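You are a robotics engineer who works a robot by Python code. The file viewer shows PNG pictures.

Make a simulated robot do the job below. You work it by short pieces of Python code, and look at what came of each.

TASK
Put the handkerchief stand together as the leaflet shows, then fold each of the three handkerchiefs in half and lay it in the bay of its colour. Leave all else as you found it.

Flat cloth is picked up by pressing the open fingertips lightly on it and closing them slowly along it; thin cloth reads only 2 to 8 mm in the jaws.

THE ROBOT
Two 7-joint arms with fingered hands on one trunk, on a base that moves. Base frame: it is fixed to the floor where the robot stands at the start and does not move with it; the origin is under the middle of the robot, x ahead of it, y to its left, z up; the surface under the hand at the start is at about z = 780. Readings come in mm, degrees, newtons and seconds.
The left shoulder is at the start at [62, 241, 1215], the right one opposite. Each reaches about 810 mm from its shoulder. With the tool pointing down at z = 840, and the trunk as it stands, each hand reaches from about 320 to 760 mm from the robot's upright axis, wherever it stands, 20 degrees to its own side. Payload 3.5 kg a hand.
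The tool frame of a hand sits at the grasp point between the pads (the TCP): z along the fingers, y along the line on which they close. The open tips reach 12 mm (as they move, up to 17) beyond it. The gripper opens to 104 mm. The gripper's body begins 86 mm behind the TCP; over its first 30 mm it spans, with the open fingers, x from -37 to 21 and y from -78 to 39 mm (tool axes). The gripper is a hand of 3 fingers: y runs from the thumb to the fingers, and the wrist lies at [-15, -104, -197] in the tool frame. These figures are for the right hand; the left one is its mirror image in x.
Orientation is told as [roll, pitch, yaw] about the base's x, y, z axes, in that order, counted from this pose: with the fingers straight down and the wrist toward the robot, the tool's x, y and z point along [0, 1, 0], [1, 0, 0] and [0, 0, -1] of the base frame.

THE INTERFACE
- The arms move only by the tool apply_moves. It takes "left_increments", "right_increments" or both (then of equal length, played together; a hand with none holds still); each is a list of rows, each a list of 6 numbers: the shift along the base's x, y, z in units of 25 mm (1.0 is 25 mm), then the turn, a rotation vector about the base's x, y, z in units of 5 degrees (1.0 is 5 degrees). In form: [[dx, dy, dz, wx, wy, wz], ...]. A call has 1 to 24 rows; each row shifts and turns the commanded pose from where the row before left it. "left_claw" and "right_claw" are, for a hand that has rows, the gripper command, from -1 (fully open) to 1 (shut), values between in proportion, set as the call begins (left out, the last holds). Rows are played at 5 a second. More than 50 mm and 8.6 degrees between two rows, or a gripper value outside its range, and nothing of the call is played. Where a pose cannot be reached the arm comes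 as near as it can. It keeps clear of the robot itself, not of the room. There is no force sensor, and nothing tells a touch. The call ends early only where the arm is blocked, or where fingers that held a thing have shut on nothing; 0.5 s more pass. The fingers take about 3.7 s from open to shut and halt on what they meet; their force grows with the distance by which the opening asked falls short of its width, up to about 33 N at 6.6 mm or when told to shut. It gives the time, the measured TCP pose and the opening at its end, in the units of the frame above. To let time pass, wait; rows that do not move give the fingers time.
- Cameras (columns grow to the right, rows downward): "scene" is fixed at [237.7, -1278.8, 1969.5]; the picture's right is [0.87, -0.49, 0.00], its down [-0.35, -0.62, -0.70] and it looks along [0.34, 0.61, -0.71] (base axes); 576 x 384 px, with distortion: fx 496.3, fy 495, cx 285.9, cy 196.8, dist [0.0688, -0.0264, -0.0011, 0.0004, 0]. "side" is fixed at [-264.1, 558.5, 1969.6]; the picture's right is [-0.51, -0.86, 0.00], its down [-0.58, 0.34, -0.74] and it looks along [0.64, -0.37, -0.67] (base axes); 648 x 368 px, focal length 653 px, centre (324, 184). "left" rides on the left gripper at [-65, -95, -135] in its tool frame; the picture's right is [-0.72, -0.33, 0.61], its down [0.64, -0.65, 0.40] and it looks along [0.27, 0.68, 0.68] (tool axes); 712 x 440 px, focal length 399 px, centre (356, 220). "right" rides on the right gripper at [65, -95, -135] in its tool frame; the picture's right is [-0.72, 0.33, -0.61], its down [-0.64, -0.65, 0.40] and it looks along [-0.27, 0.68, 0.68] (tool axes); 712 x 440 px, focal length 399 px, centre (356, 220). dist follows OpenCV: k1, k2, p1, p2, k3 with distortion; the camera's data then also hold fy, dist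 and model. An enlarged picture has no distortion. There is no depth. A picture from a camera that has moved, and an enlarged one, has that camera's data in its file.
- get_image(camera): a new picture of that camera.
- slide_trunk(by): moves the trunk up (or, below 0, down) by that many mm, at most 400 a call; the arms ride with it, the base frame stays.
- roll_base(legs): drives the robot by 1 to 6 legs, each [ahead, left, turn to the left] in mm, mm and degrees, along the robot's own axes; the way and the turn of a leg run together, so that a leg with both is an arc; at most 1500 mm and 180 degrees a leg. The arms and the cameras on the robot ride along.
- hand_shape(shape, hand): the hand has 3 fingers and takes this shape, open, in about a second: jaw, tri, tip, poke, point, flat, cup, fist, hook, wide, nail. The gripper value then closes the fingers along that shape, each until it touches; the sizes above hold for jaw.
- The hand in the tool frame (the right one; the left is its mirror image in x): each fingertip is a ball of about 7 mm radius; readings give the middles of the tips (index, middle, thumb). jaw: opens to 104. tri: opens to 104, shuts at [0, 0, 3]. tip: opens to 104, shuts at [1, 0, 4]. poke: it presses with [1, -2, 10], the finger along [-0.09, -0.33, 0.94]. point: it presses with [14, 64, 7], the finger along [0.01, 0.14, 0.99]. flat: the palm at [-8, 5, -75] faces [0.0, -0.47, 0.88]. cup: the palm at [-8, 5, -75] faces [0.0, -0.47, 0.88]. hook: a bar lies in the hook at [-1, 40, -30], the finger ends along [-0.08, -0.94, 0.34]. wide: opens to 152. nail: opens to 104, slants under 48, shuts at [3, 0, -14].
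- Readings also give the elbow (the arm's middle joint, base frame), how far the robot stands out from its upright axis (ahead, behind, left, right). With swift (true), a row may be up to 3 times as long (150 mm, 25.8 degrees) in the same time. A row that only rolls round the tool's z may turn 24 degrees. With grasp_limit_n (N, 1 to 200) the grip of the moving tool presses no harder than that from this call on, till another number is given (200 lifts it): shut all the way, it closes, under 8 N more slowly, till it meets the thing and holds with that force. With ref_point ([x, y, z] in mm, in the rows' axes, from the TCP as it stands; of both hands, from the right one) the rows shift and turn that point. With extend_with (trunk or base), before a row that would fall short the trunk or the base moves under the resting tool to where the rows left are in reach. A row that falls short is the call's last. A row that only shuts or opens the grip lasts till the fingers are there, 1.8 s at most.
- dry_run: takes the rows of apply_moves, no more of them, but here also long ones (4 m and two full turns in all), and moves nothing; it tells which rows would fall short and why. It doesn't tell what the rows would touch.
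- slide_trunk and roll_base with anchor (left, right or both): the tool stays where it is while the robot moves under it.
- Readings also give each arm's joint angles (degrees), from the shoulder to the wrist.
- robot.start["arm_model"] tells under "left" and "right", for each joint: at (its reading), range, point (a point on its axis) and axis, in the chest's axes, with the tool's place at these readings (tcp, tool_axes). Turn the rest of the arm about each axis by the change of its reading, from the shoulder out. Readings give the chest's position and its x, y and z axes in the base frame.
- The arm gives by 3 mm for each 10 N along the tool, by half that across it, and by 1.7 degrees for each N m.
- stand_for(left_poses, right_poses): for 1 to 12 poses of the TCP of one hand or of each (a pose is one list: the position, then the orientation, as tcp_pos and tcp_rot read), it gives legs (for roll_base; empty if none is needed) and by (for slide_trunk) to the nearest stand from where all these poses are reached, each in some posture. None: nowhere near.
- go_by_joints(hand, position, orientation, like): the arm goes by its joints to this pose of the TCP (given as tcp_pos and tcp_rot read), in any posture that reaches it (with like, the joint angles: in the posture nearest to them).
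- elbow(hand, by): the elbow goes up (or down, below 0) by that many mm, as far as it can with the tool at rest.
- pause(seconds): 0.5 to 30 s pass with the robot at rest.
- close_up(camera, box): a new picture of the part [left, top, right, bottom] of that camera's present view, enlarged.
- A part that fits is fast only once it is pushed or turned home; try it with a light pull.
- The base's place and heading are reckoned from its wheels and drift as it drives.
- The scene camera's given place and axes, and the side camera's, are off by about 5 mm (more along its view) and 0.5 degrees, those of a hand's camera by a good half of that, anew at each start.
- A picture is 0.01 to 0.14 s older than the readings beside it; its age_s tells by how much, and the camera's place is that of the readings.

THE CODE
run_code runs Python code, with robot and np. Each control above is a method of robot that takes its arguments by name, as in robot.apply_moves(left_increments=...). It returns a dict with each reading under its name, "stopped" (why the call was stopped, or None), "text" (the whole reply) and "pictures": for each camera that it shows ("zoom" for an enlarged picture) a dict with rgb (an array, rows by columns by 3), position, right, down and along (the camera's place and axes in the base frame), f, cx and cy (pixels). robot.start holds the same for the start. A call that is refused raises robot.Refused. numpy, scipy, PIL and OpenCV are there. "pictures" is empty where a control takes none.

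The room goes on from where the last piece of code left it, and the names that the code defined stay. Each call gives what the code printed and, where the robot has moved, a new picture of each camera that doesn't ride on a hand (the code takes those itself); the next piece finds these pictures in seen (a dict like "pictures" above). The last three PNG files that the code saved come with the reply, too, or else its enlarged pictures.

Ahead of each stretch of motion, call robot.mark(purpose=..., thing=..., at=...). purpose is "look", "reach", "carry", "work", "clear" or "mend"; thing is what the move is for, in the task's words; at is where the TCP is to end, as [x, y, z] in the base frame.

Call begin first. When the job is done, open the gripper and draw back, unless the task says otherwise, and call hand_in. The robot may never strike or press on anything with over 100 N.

Request:
begin()

```text
The code runs in /workdir/runs/start0.
time_s: 0.0
left_tcp_pos: [394.0, 268.5, 959.0]
left_tcp_rot: [0.0, 0.0, 0.0]
left_width: 103.6
left_shape: jaw
left_fingertips: [[-5.8, 58.2, 2.9], [10.3, 58.8, 4.8], [-0.2, -59.2, 2.8]]
left_joint angles: [13.7, 27.2, -0.2, 143.2, 24.5, -108.3, 22.8]
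left_elbow: [123.0, 378.0, 952.0]
right_tcp_pos: [448.8, -147.8, 1064.6]
right_tcp_rot: [0.0, 0.0, 0.0]
right_width: 103.6
right_shape: jaw
right_fingertips: [[5.6, 57.8, 3.0], [-10.6, 59.9, 3.6], [-0.5, -58.4, 2.0]]
right_joint angles: [91.4, 44.4, -73.7, 130.4, 58.0, -97.2, 79.6]
right_elbow: [297.0, -432.0, 1201.0]
trunk travel left (down, up): [-312.0, 442.0]
robot x, y, heading: [5.3, -1.3, -0.2]
stands out: [520.0, 240.0, 450.0, 500.0]
chest position: [42.5, -0.0, 1217.7]
chest axes: [[0.993, 0.0, -0.1181], [0.0, 1.0, 0.0], [0.1181, 0.0, 0.993]]
at 0 s; pictures: scene, side
```

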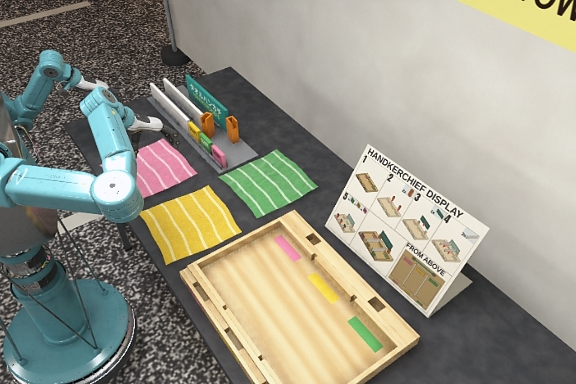

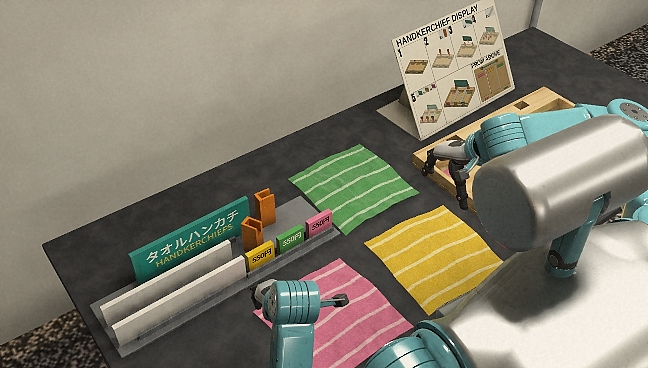

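```python
from PIL import Image
import json
def save(p,name):
    Image.fromarray(np.asarray(p['rgb']).astype(np.uint8)).save(name)
r=robot.close_up(camera='scene',box=[320,135,500,325]); save(r['pictures']['zoom'],'leaf.png'); print(r['pictures']['zoom']['rgb'].shape)
print(r['text'])
r=robot.close_up(camera='side',box=[385,0,525,145]); save(r['pictures']['zoom'],'leaf2.png')
print(robot.start.keys())
print(robot.start['arm_model'])
```

```text
(384, 576, 3)
2.02 times; it has an f, cx and cy of its own
dict_keys(['stopped', 'text', 'time_s', 'left_tcp_pos', 'left_tcp_rot', 'left_width', 'left_shape', 'left_fingertips', 'left_joint angles', 'left_elbow', 'right_tcp_pos', 'right_tcp_rot', 'right_width', 'right_shape', 'right_fingertips', 'right_joint angles', 'right_elbow', 'trunk travel left (down, up)', 'robot x, y, heading', 'stands out', 'chest position', 'chest axes', 'pictures', 'arm_model'])
{'left': {'at': [13.66, 27.22, -0.24, 143.18, 24.48, -108.33, 22.84], 'range': [[-66.0, 170.0], [-23.0, 147.0], [-147.0, 147.0], [2.0, 144.0], [-164.0, 164.0], [-115.0, 115.0], [-172.0, 172.0]], 'point': [[20.0, 173.5, 0.0], [20.0, 240.5, 0.0], [39.0, 281.9, -78.2], [111.3, 378.4, -253.9], [174.2, 353.3, -189.3], [252.7, 283.6, -31.7], [290.7, 283.6, -71.5]], 'axis': [[0.0, -1.0, 0.0], [0.9717, 0.0, 0.2361], [-0.21, -0.4574, 0.8641], [0.1039, -0.8893, -0.4454], [-0.4146, 0.3683, -0.8321], [-0.2801, -0.9217, -0.2684], [-0.6915, -0.0002, 0.7224]], 'slides': [False, False, False, False, False, False, False], 'tcp': [379.6, 268.5, -215.3], 'tool_axes': [[-0.0003, 1.0, 0.0], [0.9931, 0.0003, 0.1175], [0.1175, 0.0, -0.9931]]}, 'right': {'at': [91.4, 44.42, -73.71, 130.41, 57.99, -97.21, 79.56], 'range': [[-66.0, 170.0], [-23.0, 147.0], [-147.0, 147.0], [2.0, 144.0], [-164.0, 164.0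], [-115.0, 115.0], [-172.0, 172.0]], 'point': [[20.0, -173.5, 0.0], [20.0, -240.5, 0.0], [84.6, -303.9, 1.6], [254.4, -431.9, 13.8], [286.3, -347.5, 38.8], [294.5, -162.8, 79.5], [332.6, -162.9, 39.8]], 'axis': [[0.0, -1.0, 0.0], [0.0244, 0.0, -0.9997], [0.714, -0.6999, 0.0175], [-0.2198, -0.2004, 0.9547], [0.0433, 0.9757, 0.2148], [0.7099, -0.1813, 0.6806], [0.692, -0.0005, -0.7219]], 'slides': [False, False, False, False, False, False, False], 'tcp': [421.5, -147.8, -104.0], 'tool_axes': [[0.0004, 1.0, -0.0003], [0.993, -0.0004, 0.1182], [0.1182, -0.0003, -0.993]]}}
at 0 s; pictures: leaf.png, leaf2.png
```

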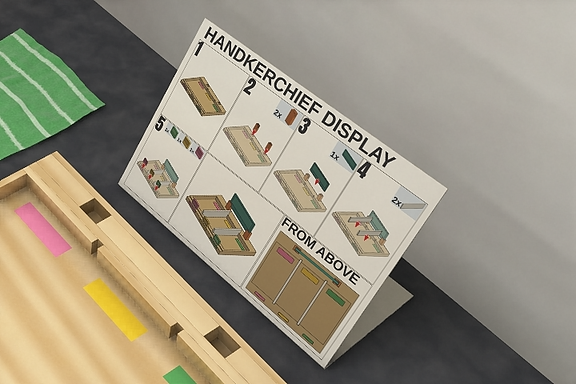

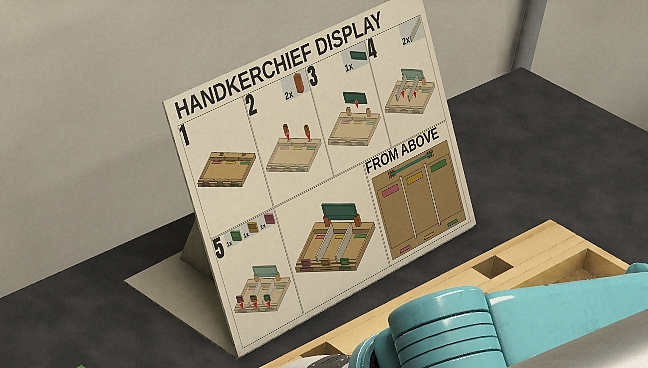

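```python
def zoom(cam,box,name):
    r=robot.close_up(camera=cam,box=box); p=r['pictures']['zoom']; save(p,name); return p
Z={}
Z['a']=zoom('side',[395,20,465,80],'a.png')
Z['b']=zoom('side',[440,5,510,65],'b.png')
Z['c']=zoom('side',[405,70,480,130],'c.png')
```

```text
at 0 s; pictures: a.png, b.png, c.png
```

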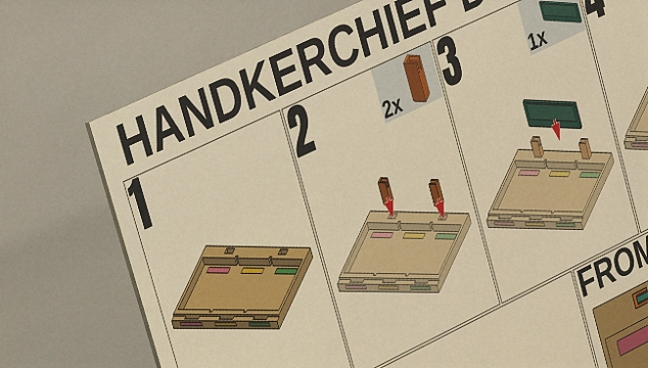

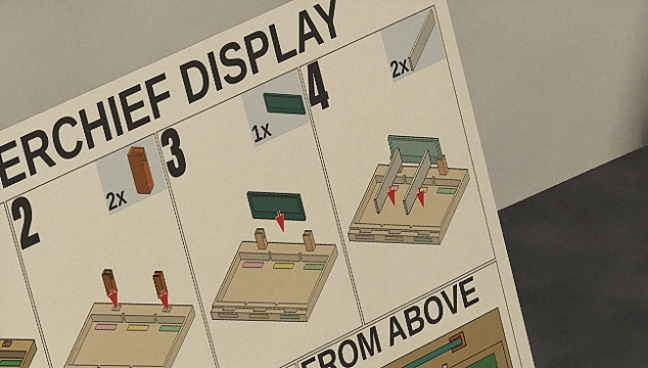

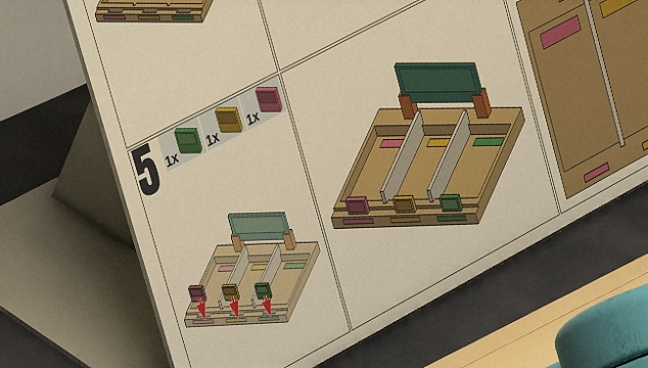

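```python
Z['a']=zoom('scene',[385,235,465,310],'a.png')
Z['b']=zoom('scene',[325,185,410,270],'b.png')
Z['c']=zoom('scene',[370,165,480,270],'c.png')
```

```text
at 0 s; pictures: a.png, b.png, c.png
```

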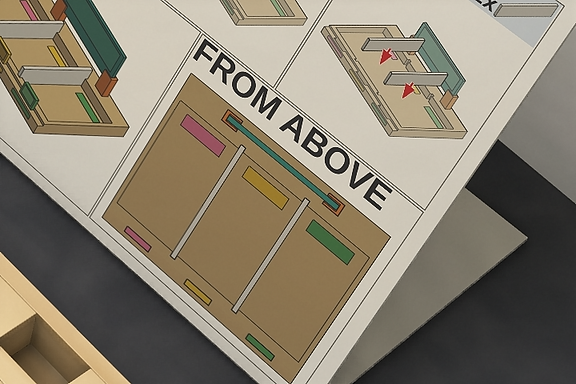

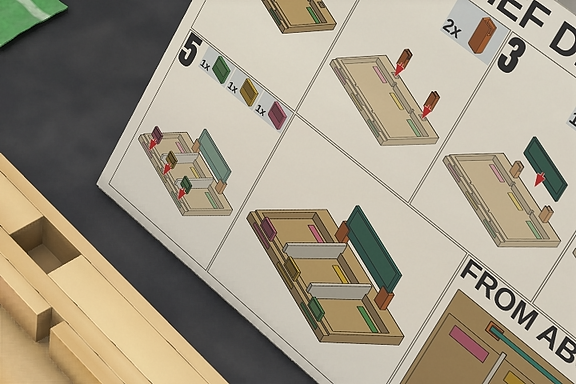

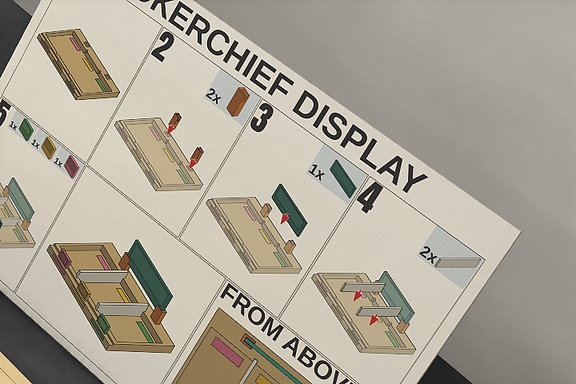

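```python
Z['rack_scene']=zoom('scene',[135,65,275,180],'a.png')
Z['rack_side']=zoom('side',[80,175,360,365],'b.png')
Z['tray_scene']=zoom('scene',[170,200,430,384],'c.png')
```

```text
at 0 s; pictures: a.png, b.png, c.png
```

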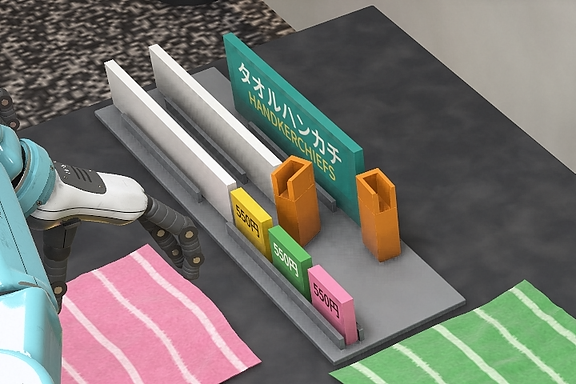

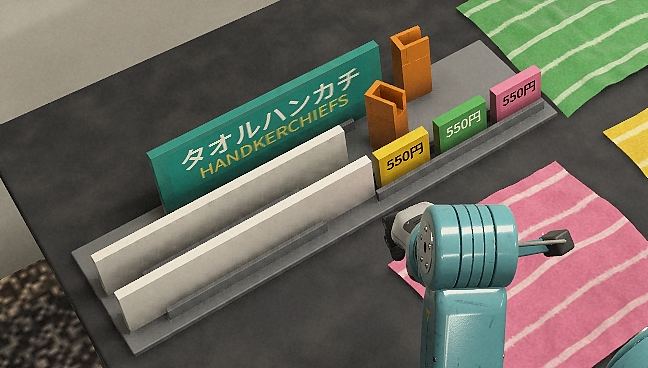

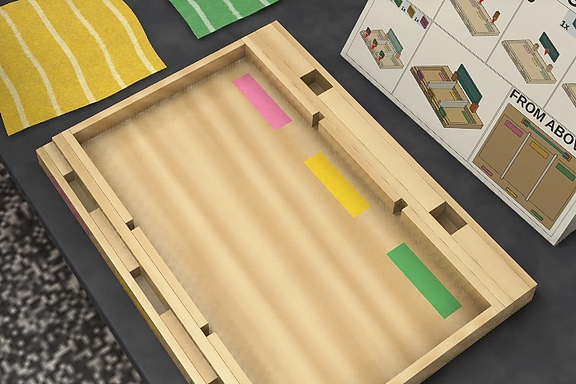

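```python
import cv2
from scipy.spatial.transform import Rotation as Rot
P={}
for c in ['scene','side','left','right']:
    r=robot.get_image(camera=c); P[c]=r['pictures'][c]
    print(c,{k:v for k,v in P[c].items() if k!='rgb'})
save(P['left'],'a.png'); save(P['right'],'b.png')
print({k:v for k,v in Z['rack_scene'].items() if k!='rgb'})
```

```text
scene {'position': array([  237.7, -1278.8,  1969.5]), 'right': array([ 0.8737, -0.4865,  0.    ]), 'down': array([-0.3473, -0.6237, -0.7003]), 'along': array([ 0.3407,  0.6118, -0.7139]), 'f': 496.3, 'cx': 285.9, 'cy': 196.8, 'fy': 495.0, 'dist': array([ 0.0688, -0.0264, -0.0011,  0.0004,  0.    ]), 'model': 'radial', 'age_s': 0.068}
side {'position': array([-264.1,  558.5, 1969.6]), 'right': array([-0.5064, -0.8623,  0.    ]), 'down': array([-0.5817,  0.3417, -0.7381]), 'along': array([ 0.6365, -0.3738, -0.6746]), 'f': 652.7, 'cx': 324.0, 'cy': 184.0, 'age_s': 0.077}
left {'position': array([ 299.6,  203.6, 1094.5]), 'right': array([-0.3263, -0.7191, -0.6135]), 'down': array([-0.6545,  0.6401, -0.4023]), 'along': array([ 0.682 ,  0.2703, -0.6796]), 'f': 399.0, 'cx': 356.0, 'cy': 220.0, 'age_s': 0.032}
right {'position': array([ 353.6,  -83. , 1199.6]), 'right': array([ 0.3274, -0.7194,  0.6127]), 'down': array([-0.6527, -0.641 , -0.4038]), 'along': array([ 0.6832, -0.2677, -0.6793]), 'f': 399.0, 'cx': 356.0, 'cy': 220.0, 'age_s': 0.028}
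{'position': array([  237.7, -1278.8,  1969.5]), 'right': array([ 0.8737, -0.4865,  0.    ]), 'down': array([-0.3473, -0.6237, -0.7003]), 'along': array([ 0.3407,  0.6118, -0.7139]), 'f': 1660.6, 'cx': 557.0, 'cy': 439.7, 'age_s': 0.068}
at 0 s; pictures: a.png, b.png
```

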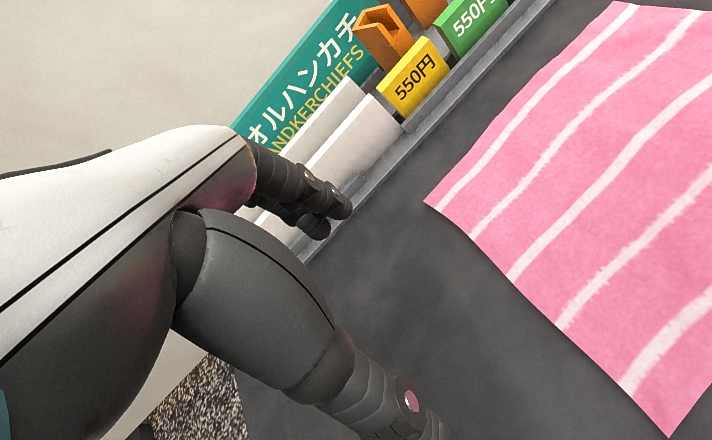

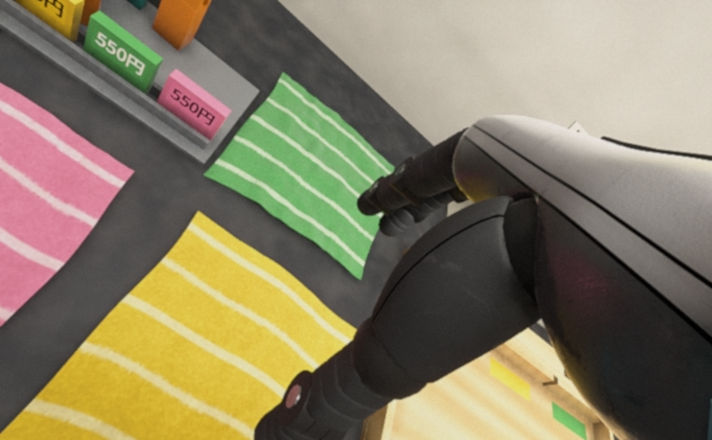

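```python
def ray(p,u,v):
    if 'dist' in p and p.get('dist') is not None:
        K=np.array([[p['f'],0,p['cx']],[0,p.get('fy',p['f']),p['cy']],[0,0,1.]])
        x,y=cv2.undistortPoints(np.array([[[u,v]]],float),K,np.array(p['dist'],float))[0,0]
    else:
        x=(u-p['cx'])/p['f']; y=(v-p['cy'])/p.get('fy',p['f'])
    d=np.array(p['along'])+x*np.array(p['right'])+y*np.array(p['down'])
    return np.array(p['position'],float), d/np.linalg.norm(d)
def onz(p,u,v,z):
    o,d=ray(p,u,v); return o+d*(z-o[2])/d[2]
def proj(p,X):
    X=np.atleast_2d(np.array(X,float))-np.array(p['position'])
    z=X@np.array(p['along']); x=X@np.array(p['right'])/z; y=X@np.array(p['down'])/z
    if 'dist' in p and p.get('dist') is not None:
        k1,k2,p1,p2,k3=p['dist']; r2=x*x+y*y; s=1+k1*r2+k2*r2*r2+k3*r2**3
        x,y=x*s+2*p1*x*y+p2*(r2+2*x*x), y*s+p1*(r2+2*y*y)+2*p2*x*y
    return np.stack([p['cx']+p['f']*x,p['cy']+p.get('fy',p['f'])*y],-1)
def tri(*obs):
    A=np.zeros((3,3));b=np.zeros(3);rs=[]
    for p,u,v in obs:
        o,d=ray(p,u,v);M=np.eye(3)-np.outer(d,d);A+=M;b+=M@o;rs.append((o,M))
    X=np.linalg.solve(A,b)
    return X.round(1),[round(float(np.linalg.norm(M@(X-o))),1) for o,M in rs]
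def big(p,name,s=2,grid=0,marks=None):
    im=np.asarray(p['rgb']).astype(np.uint8)
    im=cv2.resize(im,None,fx=s,fy=s,interpolation=cv2.INTER_CUBIC)
    if grid:
        for x in range(0,p['rgb'].shape[1],grid):
            X=int((x+.5)*s); cv2.line(im,(X,0),(X,8),(255,0,0),1); cv2.putText(im,str(x),(X+2,18),0,.4,(255,0,0),1)
        for y in range(0,p['rgb'].shape[0],grid):
            Y=int((y+.5)*s); cv2.line(im,(0,Y),(8,Y),(255,0,0),1); cv2.putText(im,str(y),(10,Y+4),0,.4,(255,0,0),1)
    if marks is not None:
        for u,v in proj(p,marks):
            cv2.drawMarker(im,(int(round((u+.5)*s-.5)),int(round((v+.5)*s-.5))),(255,0,0),cv2.MARKER_CROSS,9,1)
    Image.fromarray(im).save(name)
Z['post_scene']=zoom('scene',[180,105,258,172],'a.png')
Z['post_side']=zoom('side',[235,185,343,275],'b.png')
Z['post_left']=zoom('left',[330,0,520,140],'c.png')
big(Z['post_scene'],'a.png',2);big(Z['post_side'],'b.png',2);big(Z['post_left'],'c.png',1.5)
```

```text
at 0 s; pictures: a.png, b.png, c.png
```

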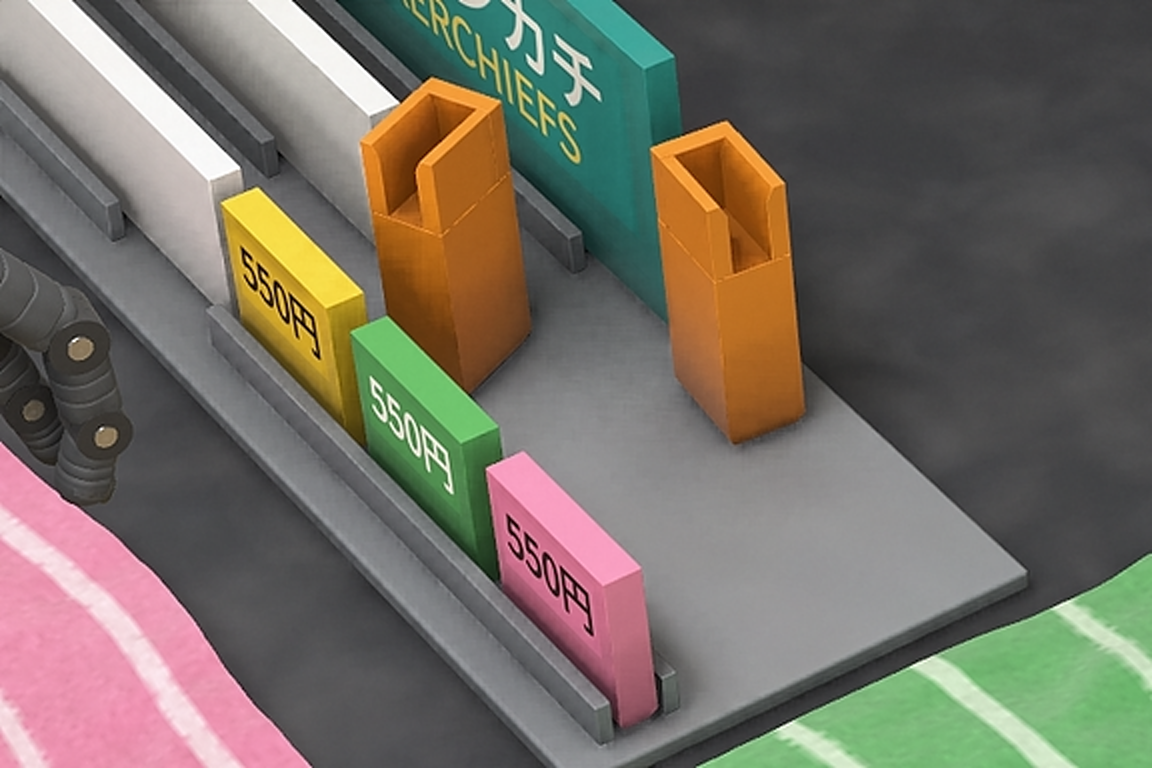

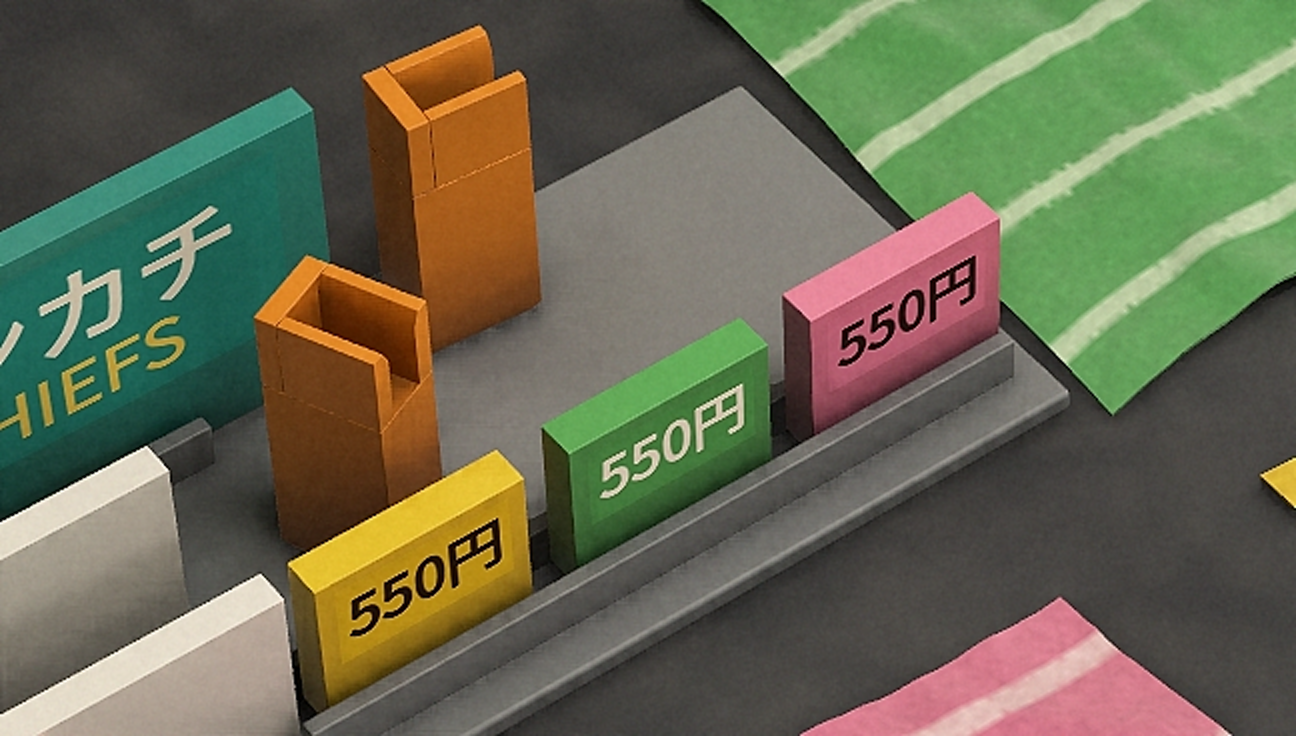

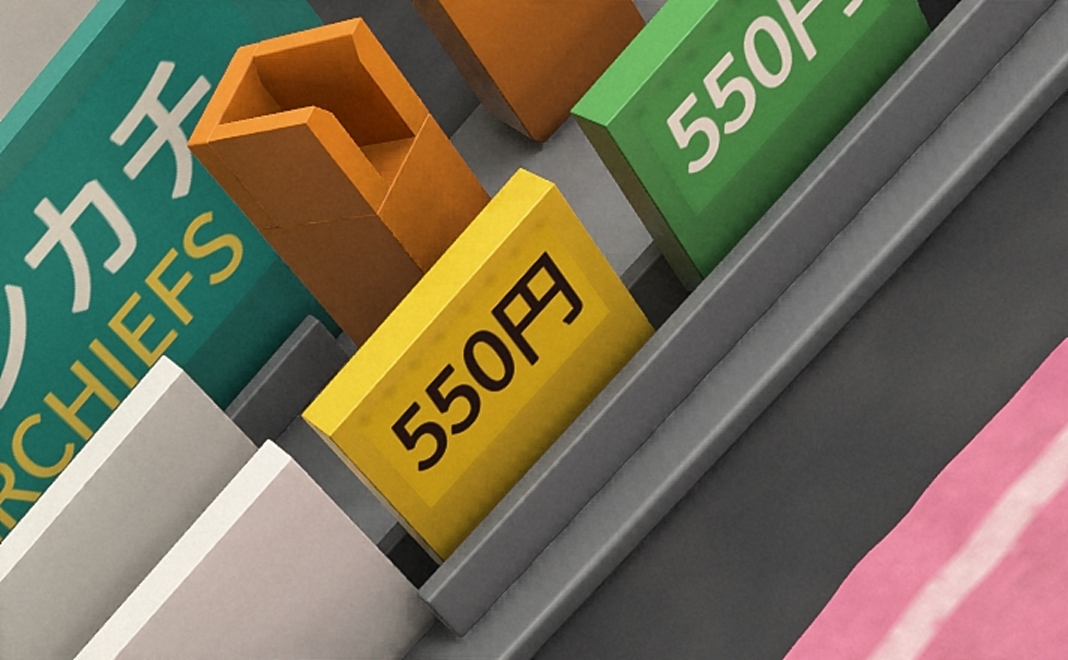

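```python
Z['rack_right']=zoom('right',[0,0,280,173],'c.png'); big(Z['rack_right'],'c.png',1.5)
S=Z['post_scene'];D=Z['post_side'];L=Z['post_left']
def o(p,U,V,s=2): return (p,U/s,V/s)
pts={
'pink top FL':[o(S,487,467),o(D,810,318)],
'pink top FR':[o(S,604,585),o(D,999,217)],
'pink top BR':[o(S,640,567),o(D,972,192)],
'pink top BL':[o(S,522,451),o(D,783,293)],
'green top FL':[o(S,351,331),o(D,568,453),o(L,606,126,1.5)],
'green top FR':[o(S,463,446),o(D,767,345)],
'green top BR':[o(S,498,427),o(D,740,318)],
'green top BL':[o(S,387,316),o(D,542,425),o(L,572,111,1.5)],
'yel top FL':[o(S,222,202),o(D,314,592),o(L,328,439,1.5)],
'yel top FR':[o(S,330,309),o(D,523,478),o(L,553,182,1.5)],
'yel top BR':[o(S,364,293),o(D,497,450),o(L,521,168,1.5)],
'yel top BL':[o(S,257,187),o(D,288,563),o(L,302,415,1.5)],
'A back-left(+x)':[o(S,727,121),o(D,363,75)],
'A back-left(-x)':[o(S,652,149),o(D,409,130)],
'A open(+x)':[o(S,786,182),o(D,481,25)],
'A open(-x)':[o(S,708,211),o(D,525,77)],
'B back L':[o(S,435,77),o(D,255,318),o(L,189,144,1.5)],
'B back R':[o(S,500,101),o(D,308,256),o(L,240,47,1.5)],
'div1 top FR':[o(S,210,181),o(D,285,600),o(L,290,456,1.5)],
'div1 top BR':[o(S,241,168),o(D,261,574),o(L,270,439,1.5)],
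'div2 top FR':[o(S,370,116),o(D,170,472),o(L,183,372,1.5)],
'sign top FR':[o(S,644,69),o(D,313,109)],
'sign top BR':[o(S,675,55),o(D,293,88)],
'plate BR':[o(S,1027,573),o(D,741,87)],
'A bottom front':[o(S,735,444),o(D,541,302)],
}
for k,v in pts.items(): print(k,*tri(*v), tri(*v[1:]) if len(v)>2 else '')
```

```text
pink top FL [677.4  39.9 847.5] [10.8, 10.8] 
pink top FR [686.  -29.  847.3] [10.4, 10.4] 
pink top BR [698.7 -27.1 847.8] [10.4, 10.4] 
pink top BL [690.   41.8 847.6] [10.9, 10.9] 
green top FL [667.4 125.7 847.9] [12.6, 9.3, 3.5] (array([685.4, 123.3, 840.1]), [0.9, 0.9])
green top FR [675.7  55.2 845.7] [10.9, 10.9] 
green top BR [688.4  57.2 846.7] [10.8, 10.8] 
green top BL [680.3 127.2 848.2] [12.7, 9.4, 3.5] (array([698.4, 125. , 840.7]), [0.9, 0.9])
yel top FL [656.6 210.2 847.8] [13.2, 9.5, 4.0] (array([669.4, 211.1, 844.9]), [2.0, 2.0])
yel top FR [666.2 140.7 847.4] [12.9, 9.0, 4.1] (array([681.6, 139.6, 842.1]), [0.9, 0.9])
yel top BR [678.6 142.4 847.9] [12.9, 9.3, 3.8] (array([695.1, 141.1, 841.9]), [1.1, 1.1])
yel top BL [669.4 211.6 848.4] [13.3, 9.5, 3.9] (array([683.2, 212.4, 844.9]), [1.5, 1.5])
A back-left(+x) [799.4 121.8 883.4] [11.3, 11.3] 
A back-left(-x) [772.3 120.2 882.9] [11.1, 11.1] 
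A open(+x) [801.4  82.1 883.9] [10.8, 10.8] 
A open(-x) [774.2  81.  883.7] [11.3, 11.3] 
B back L [727.2 191.2 884.1] [12.5, 9.4, 3.3] (array([742. , 191.4, 880.8]), [0.8, 0.8])
B back R [740.4 168.3 884.8] [12.8, 9.8, 3.2] (array([756.9, 167.7, 880.8]), [0.8, 0.8])
div1 top FR [656.1 218.8 851.1] [13.3, 8.9, 4.6] (array([667.4, 220.2, 849.6]), [1.3, 1.3])
div1 top BR [667.5 220.3 851. ] [13.2, 9.4, 3.9] (array([681. , 221.3, 847.7]), [1.4, 1.4])
div2 top FR [715.  226.4 851. ] [13.0, 9.4, 3.9] (array([728.1, 227.6, 848.6]), [1.4, 1.4])
sign top FR [782.1 145.2 895.1] [11.4, 11.4] 
sign top BR [793.3 146.6 895.4] [11.0, 11.0] 
plate BR [831.  -20.  785.4] [10.9, 10.9] 
A bottom front [775.4  80.6 788.4] [10.9, 10.9]
at 0 s; pictures: c.png
```

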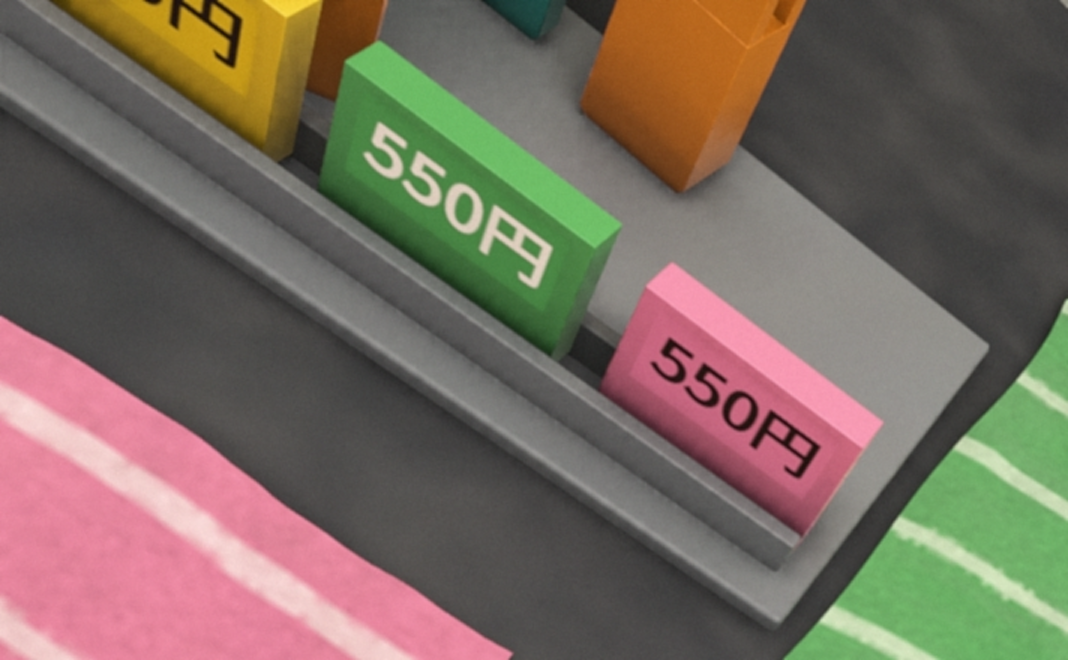

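```python
T=Z['tray_scene']
for k,(u,v) in {'BL':(274,21),'BR':(537,285),'FL':(37,151),'holeL':(316,80),'holeR':(448,218),'slotBL':(317,115),'slotBR':(400,203),'slotFL':(129,224),'slotFR':(205,329),'tagL':(84,195),'tagM':(150,290)}.items():
    print(k,onz(T,u,v,820).round())
for k,(u,v) in {'g1':(276,149),'g2':(318,186),'g3':(256,218),'g4':(218,177),'y1':(208,185),'y2':(242,232),'y3':(166,265),'y4':(138,213),'p1':(164,138),'p2':(197,173),'tab':(230,67),'tab2':(63,124),'tab3':(220,384),'leaf1':(324,226),'leaf2':(427,318)}.items():
    print(k,onz(P['scene'],u,v,780).round())
Z['t1']=zoom('scene',[270,205,366,285],'a.png');big(Z['t1'],'a.png',2)
Z['t2']=zoom('scene',[335,275,431,355],'b.png');big(Z['t2'],'b.png',2)
Z['t3']=zoom('scene',[170,255,300,384],'c.png');big(Z['t3'],'c.png',2)
```

```text
BL [ 778. -356.  820.]
BR [ 840. -891.  820.]
FL [ 381. -408.  820.]
holeL [ 773. -485.  820.]
holeR [ 802. -762.  820.]
slotBL [ 742. -540.  820.]
slotBR [ 761. -714.  820.]
slotFL [ 442. -572.  820.]
slotFR [ 462. -746.  820.]
tagL [ 409. -504.  820.]
tagM [ 427. -669.  820.]
g1 [894. -24. 780.]
g2 [ 927. -268.  780.]
g3 [ 675. -296.  780.]
g4 [646. -59. 780.]
y1 [599. -80. 780.]
y2 [ 610. -328.  780.]
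y3 [ 359. -334.  780.]
y4 [351. -91. 780.]
p1 [555. 237. 780.]
p2 [589.  -5. 780.]
tab [984. 577. 780.]
tab2 [245. 504. 780.]
tab3 [ 354. -740.  780.]
leaf1 [ 848. -432.  780.]
leaf2 [ 914. -844.  780.]
at 0 s; pictures: a.png, b.png, c.png
```

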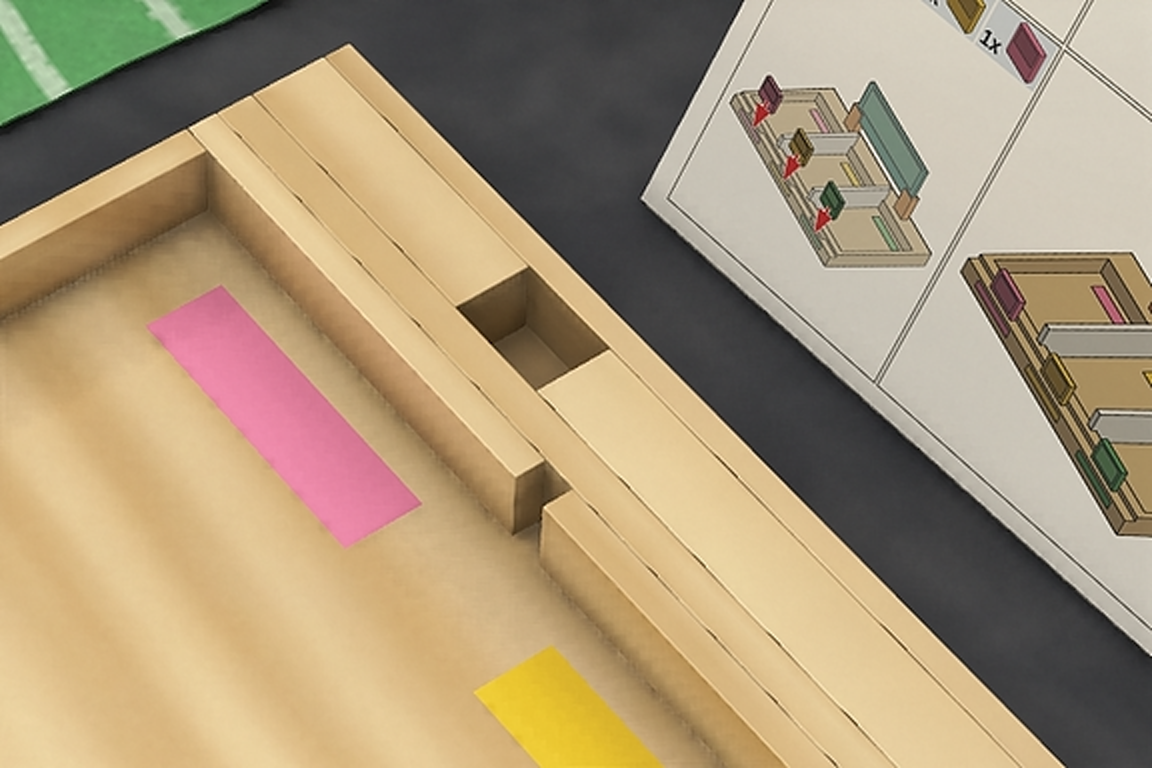

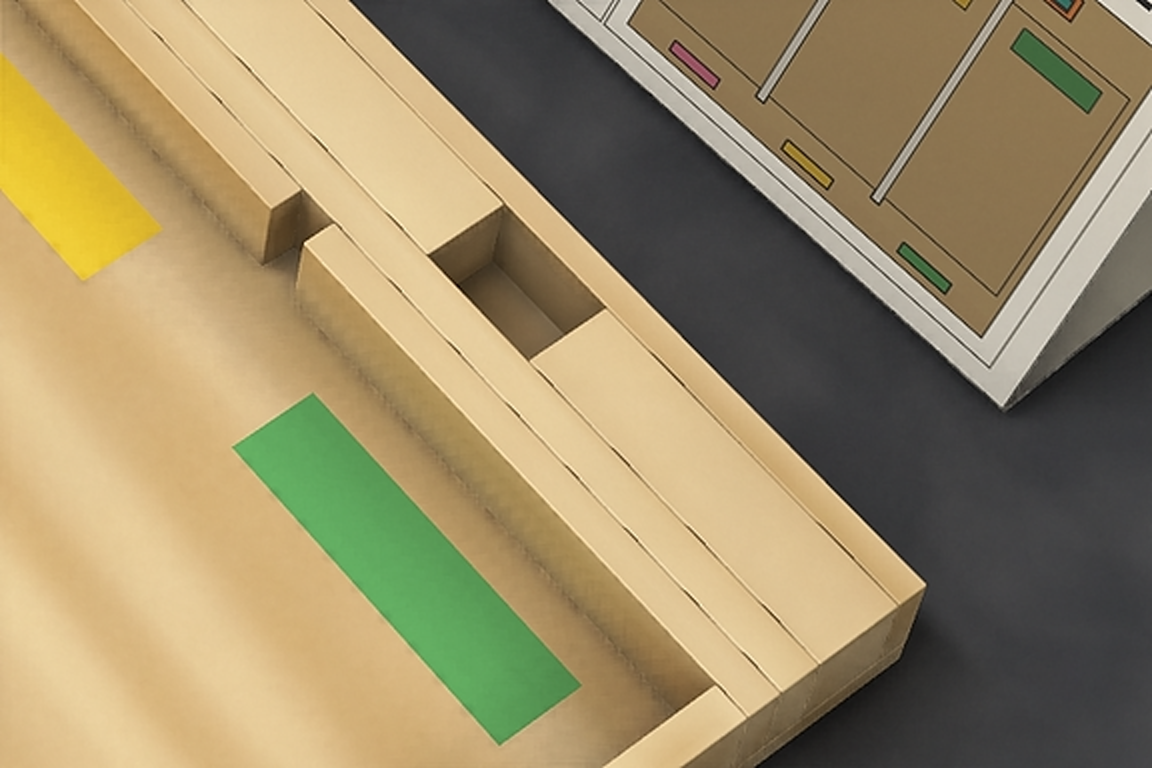

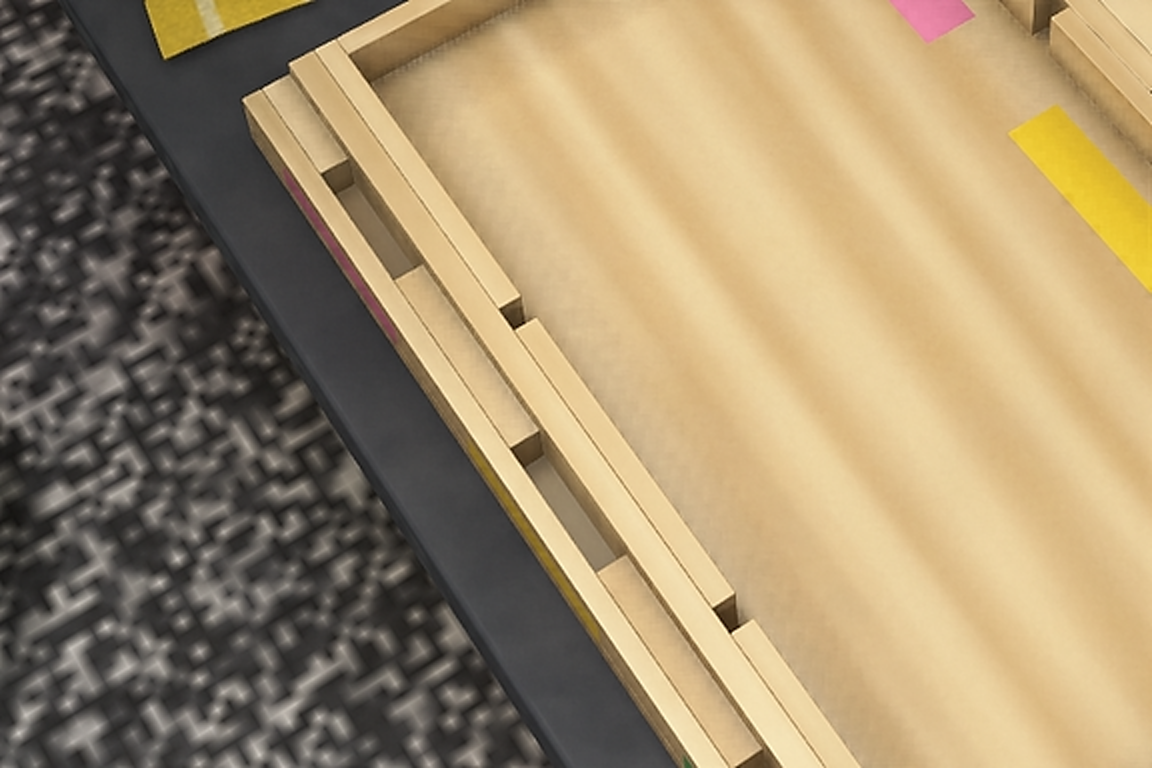

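```python
import time
Z['rob']=zoom('scene',[0,30,260,384],'a.png');big(Z['rob'],'a.png',2)
Z['sideall']=zoom('side',[330,60,648,368],'b.png');big(Z['sideall'],'b.png',2)
for name,kw in {
 'A left':dict(left_poses=[[790,100,865,0,0,3]]),
 'A right':dict(right_poses=[[790,100,865,0,0,3]]),
 'B right':dict(right_poses=[[725,170,865,0,0,119.5]]),
 'B left':dict(left_poses=[[725,170,865,0,0,-60.5]]),
 'B left2':dict(left_poses=[[725,170,865,0,0,119.5]]),
 'AB':dict(left_poses=[[790,100,865,0,0,3]],right_poses=[[725,170,865,0,0,119.5]]),
 'holes':dict(left_poses=[[773,-485,870,0,0,6.5]],right_poses=[[802,-762,870,0,0,6.5]]),
 'all':dict(left_poses=[[790,100,865,0,0,3],[770,285,875,0,0,6.5]],right_poses=[[802,-762,870,0,0,6.5],[773,-485,870,0,0,6.5]]),
 'Aone':dict(right_poses=[[790,100,865,0,0,3],[773,-485,870,0,0,6.5]]),
 }.items():
    try:
        r=robot.stand_for(**kw); print(name,r['text'] if r else None)
    except Exception as e: print(name,e)
```

```text
A left legs: [[150.0, 0.0, 0.0]]
by: -100.0
A right legs: [[225.0, 75.0, 0.0]]
by: -100.0
B right legs: [[225.0, 75.0, 0.0], [0.0, 0.0, 15.0]]
by: -100.0
B left legs: [[150.0, 0.0, 0.0]]
by: -100.0
B left2 legs: [[225.0, -75.0, 0.0]]
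by: -100.0
AB legs: [[225.0, 75.0, 0.0], [0.0, 0.0, 15.0]]
by: -100.0
holes legs: [[225.0, -450.0, 0.0]]
by: -100.0
all legs: [[225.0, -300.0, 0.0]]
by: -100.0
Aone legs: [[225.0, 0.0, 0.0], [0.0, 0.0, 15.0]]
by: -100.0
at 0 s; pictures: scene, side, a.png, b.png
```

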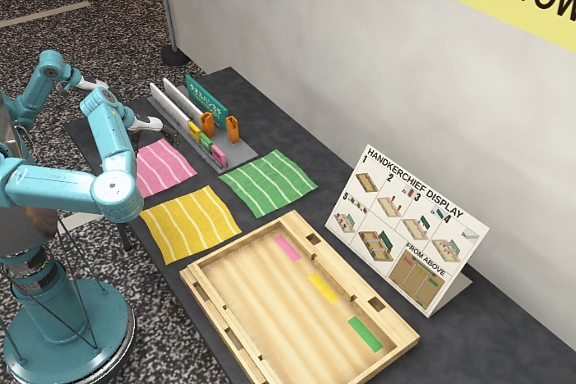

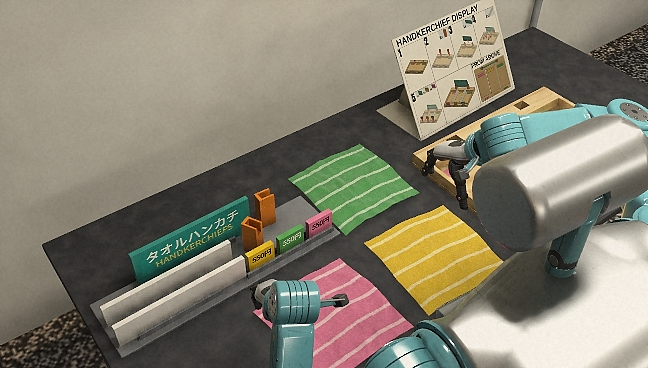

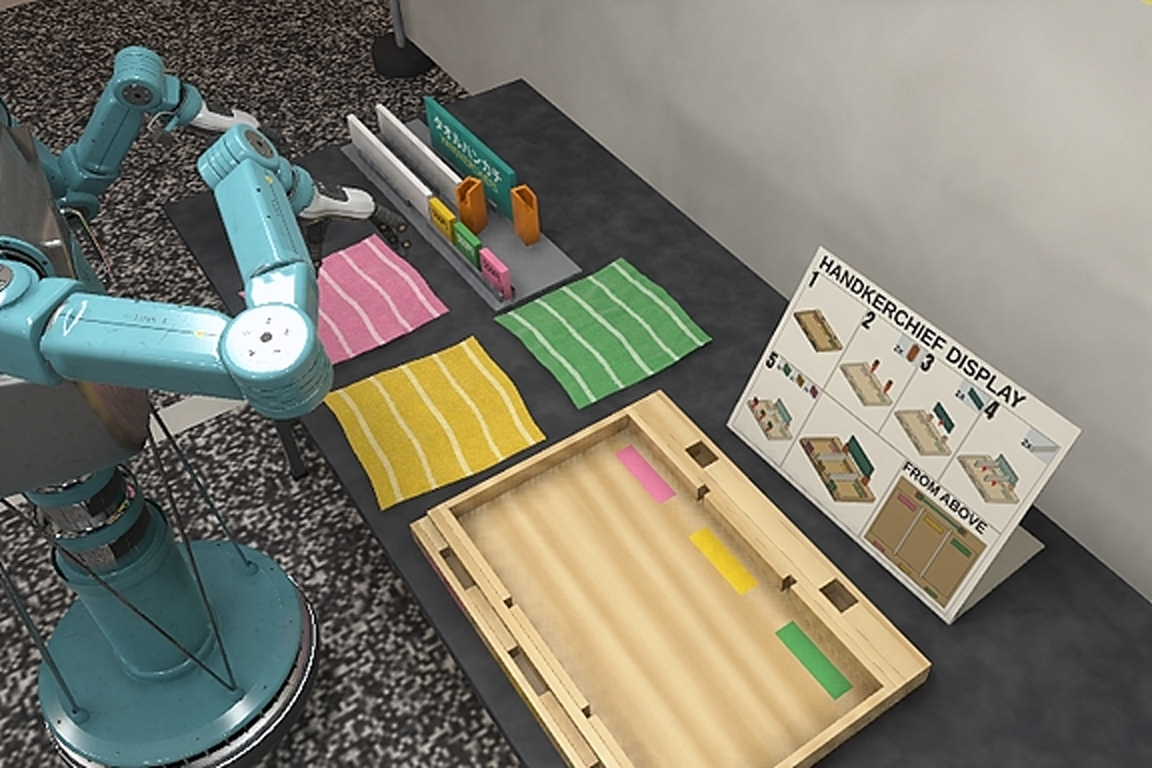

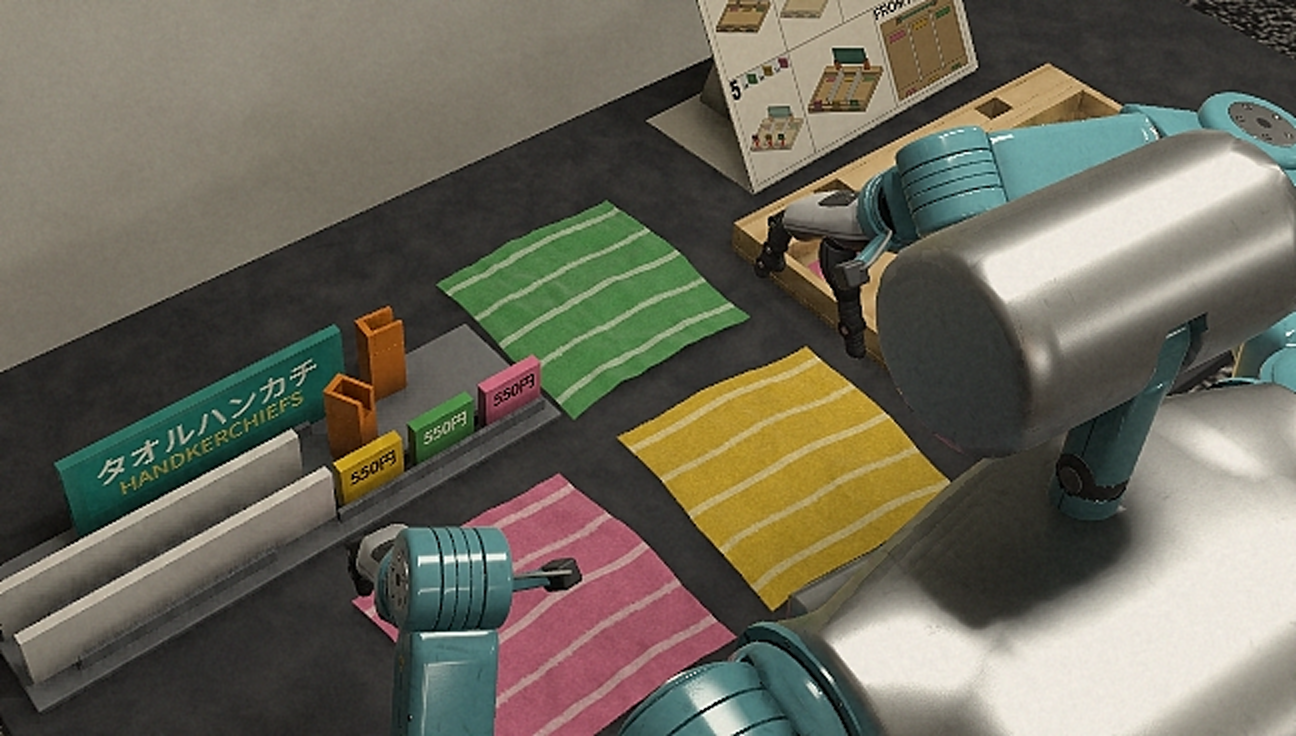

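```python
Z['r2']=zoom('right',[100,50,400,300],'a.png');big(Z['r2'],'a.png',1.5)
Z['l2']=zoom('left',[400,0,712,440],'b.png');big(Z['l2'],'b.png',1.5)
Z['cl_scene']=zoom('scene',[125,125,325,275],'c.png');big(Z['cl_scene'],'c.png',2)
R_=Z['rob']
for U,V in [(150,410),(150,435),(100,280),(140,470),(250,565),(232,688),(318,620),(150,400),(140,455),(300,475)]:
    oo,d=ray(R_,U/2,V/2)
    print((U,V),[ (oo+d*(y-oo[1])/d[1]).round() for y in (-120,0,120)])
```

```text
(150, 410) [array([ 135., -120.,  897.]), array([124.,   0., 786.]), array([113., 120., 674.])]
(150, 435) [array([ 121., -120.,  853.]), array([109.,   0., 738.]), array([ 97., 120., 622.])]
(100, 280) [array([ 147., -120., 1120.]), array([ 138.,    0., 1032.]), array([129., 120., 945.])]
(140, 470) [array([  90., -120.,  797.]), array([ 74.,   0., 676.]), array([ 59., 120., 554.])]
(250, 565) [array([ 167., -120.,  509.]), array([160.,   0., 357.]), array([153., 120., 206.])]
(232, 688) [array([  57., -120.,  206.]), array([39.,  0., 24.]), array([  20.,  120., -159.])]
(318, 620) [array([ 231., -120.,  292.]), array([230.,   0., 118.]), array([230., 120., -56.])]
(150, 400) [array([ 140., -120.,  913.]), array([130.,   0., 804.]), array([120., 120., 695.])]
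(140, 455) [array([  98., -120.,  824.]), array([ 84.,   0., 706.]), array([ 70., 120., 587.])]
(300, 475) [array([ 285., -120.,  666.]), array([290.,   0., 531.]), array([295., 120., 396.])]
at 0 s; pictures: a.png, b.png, c.png
```

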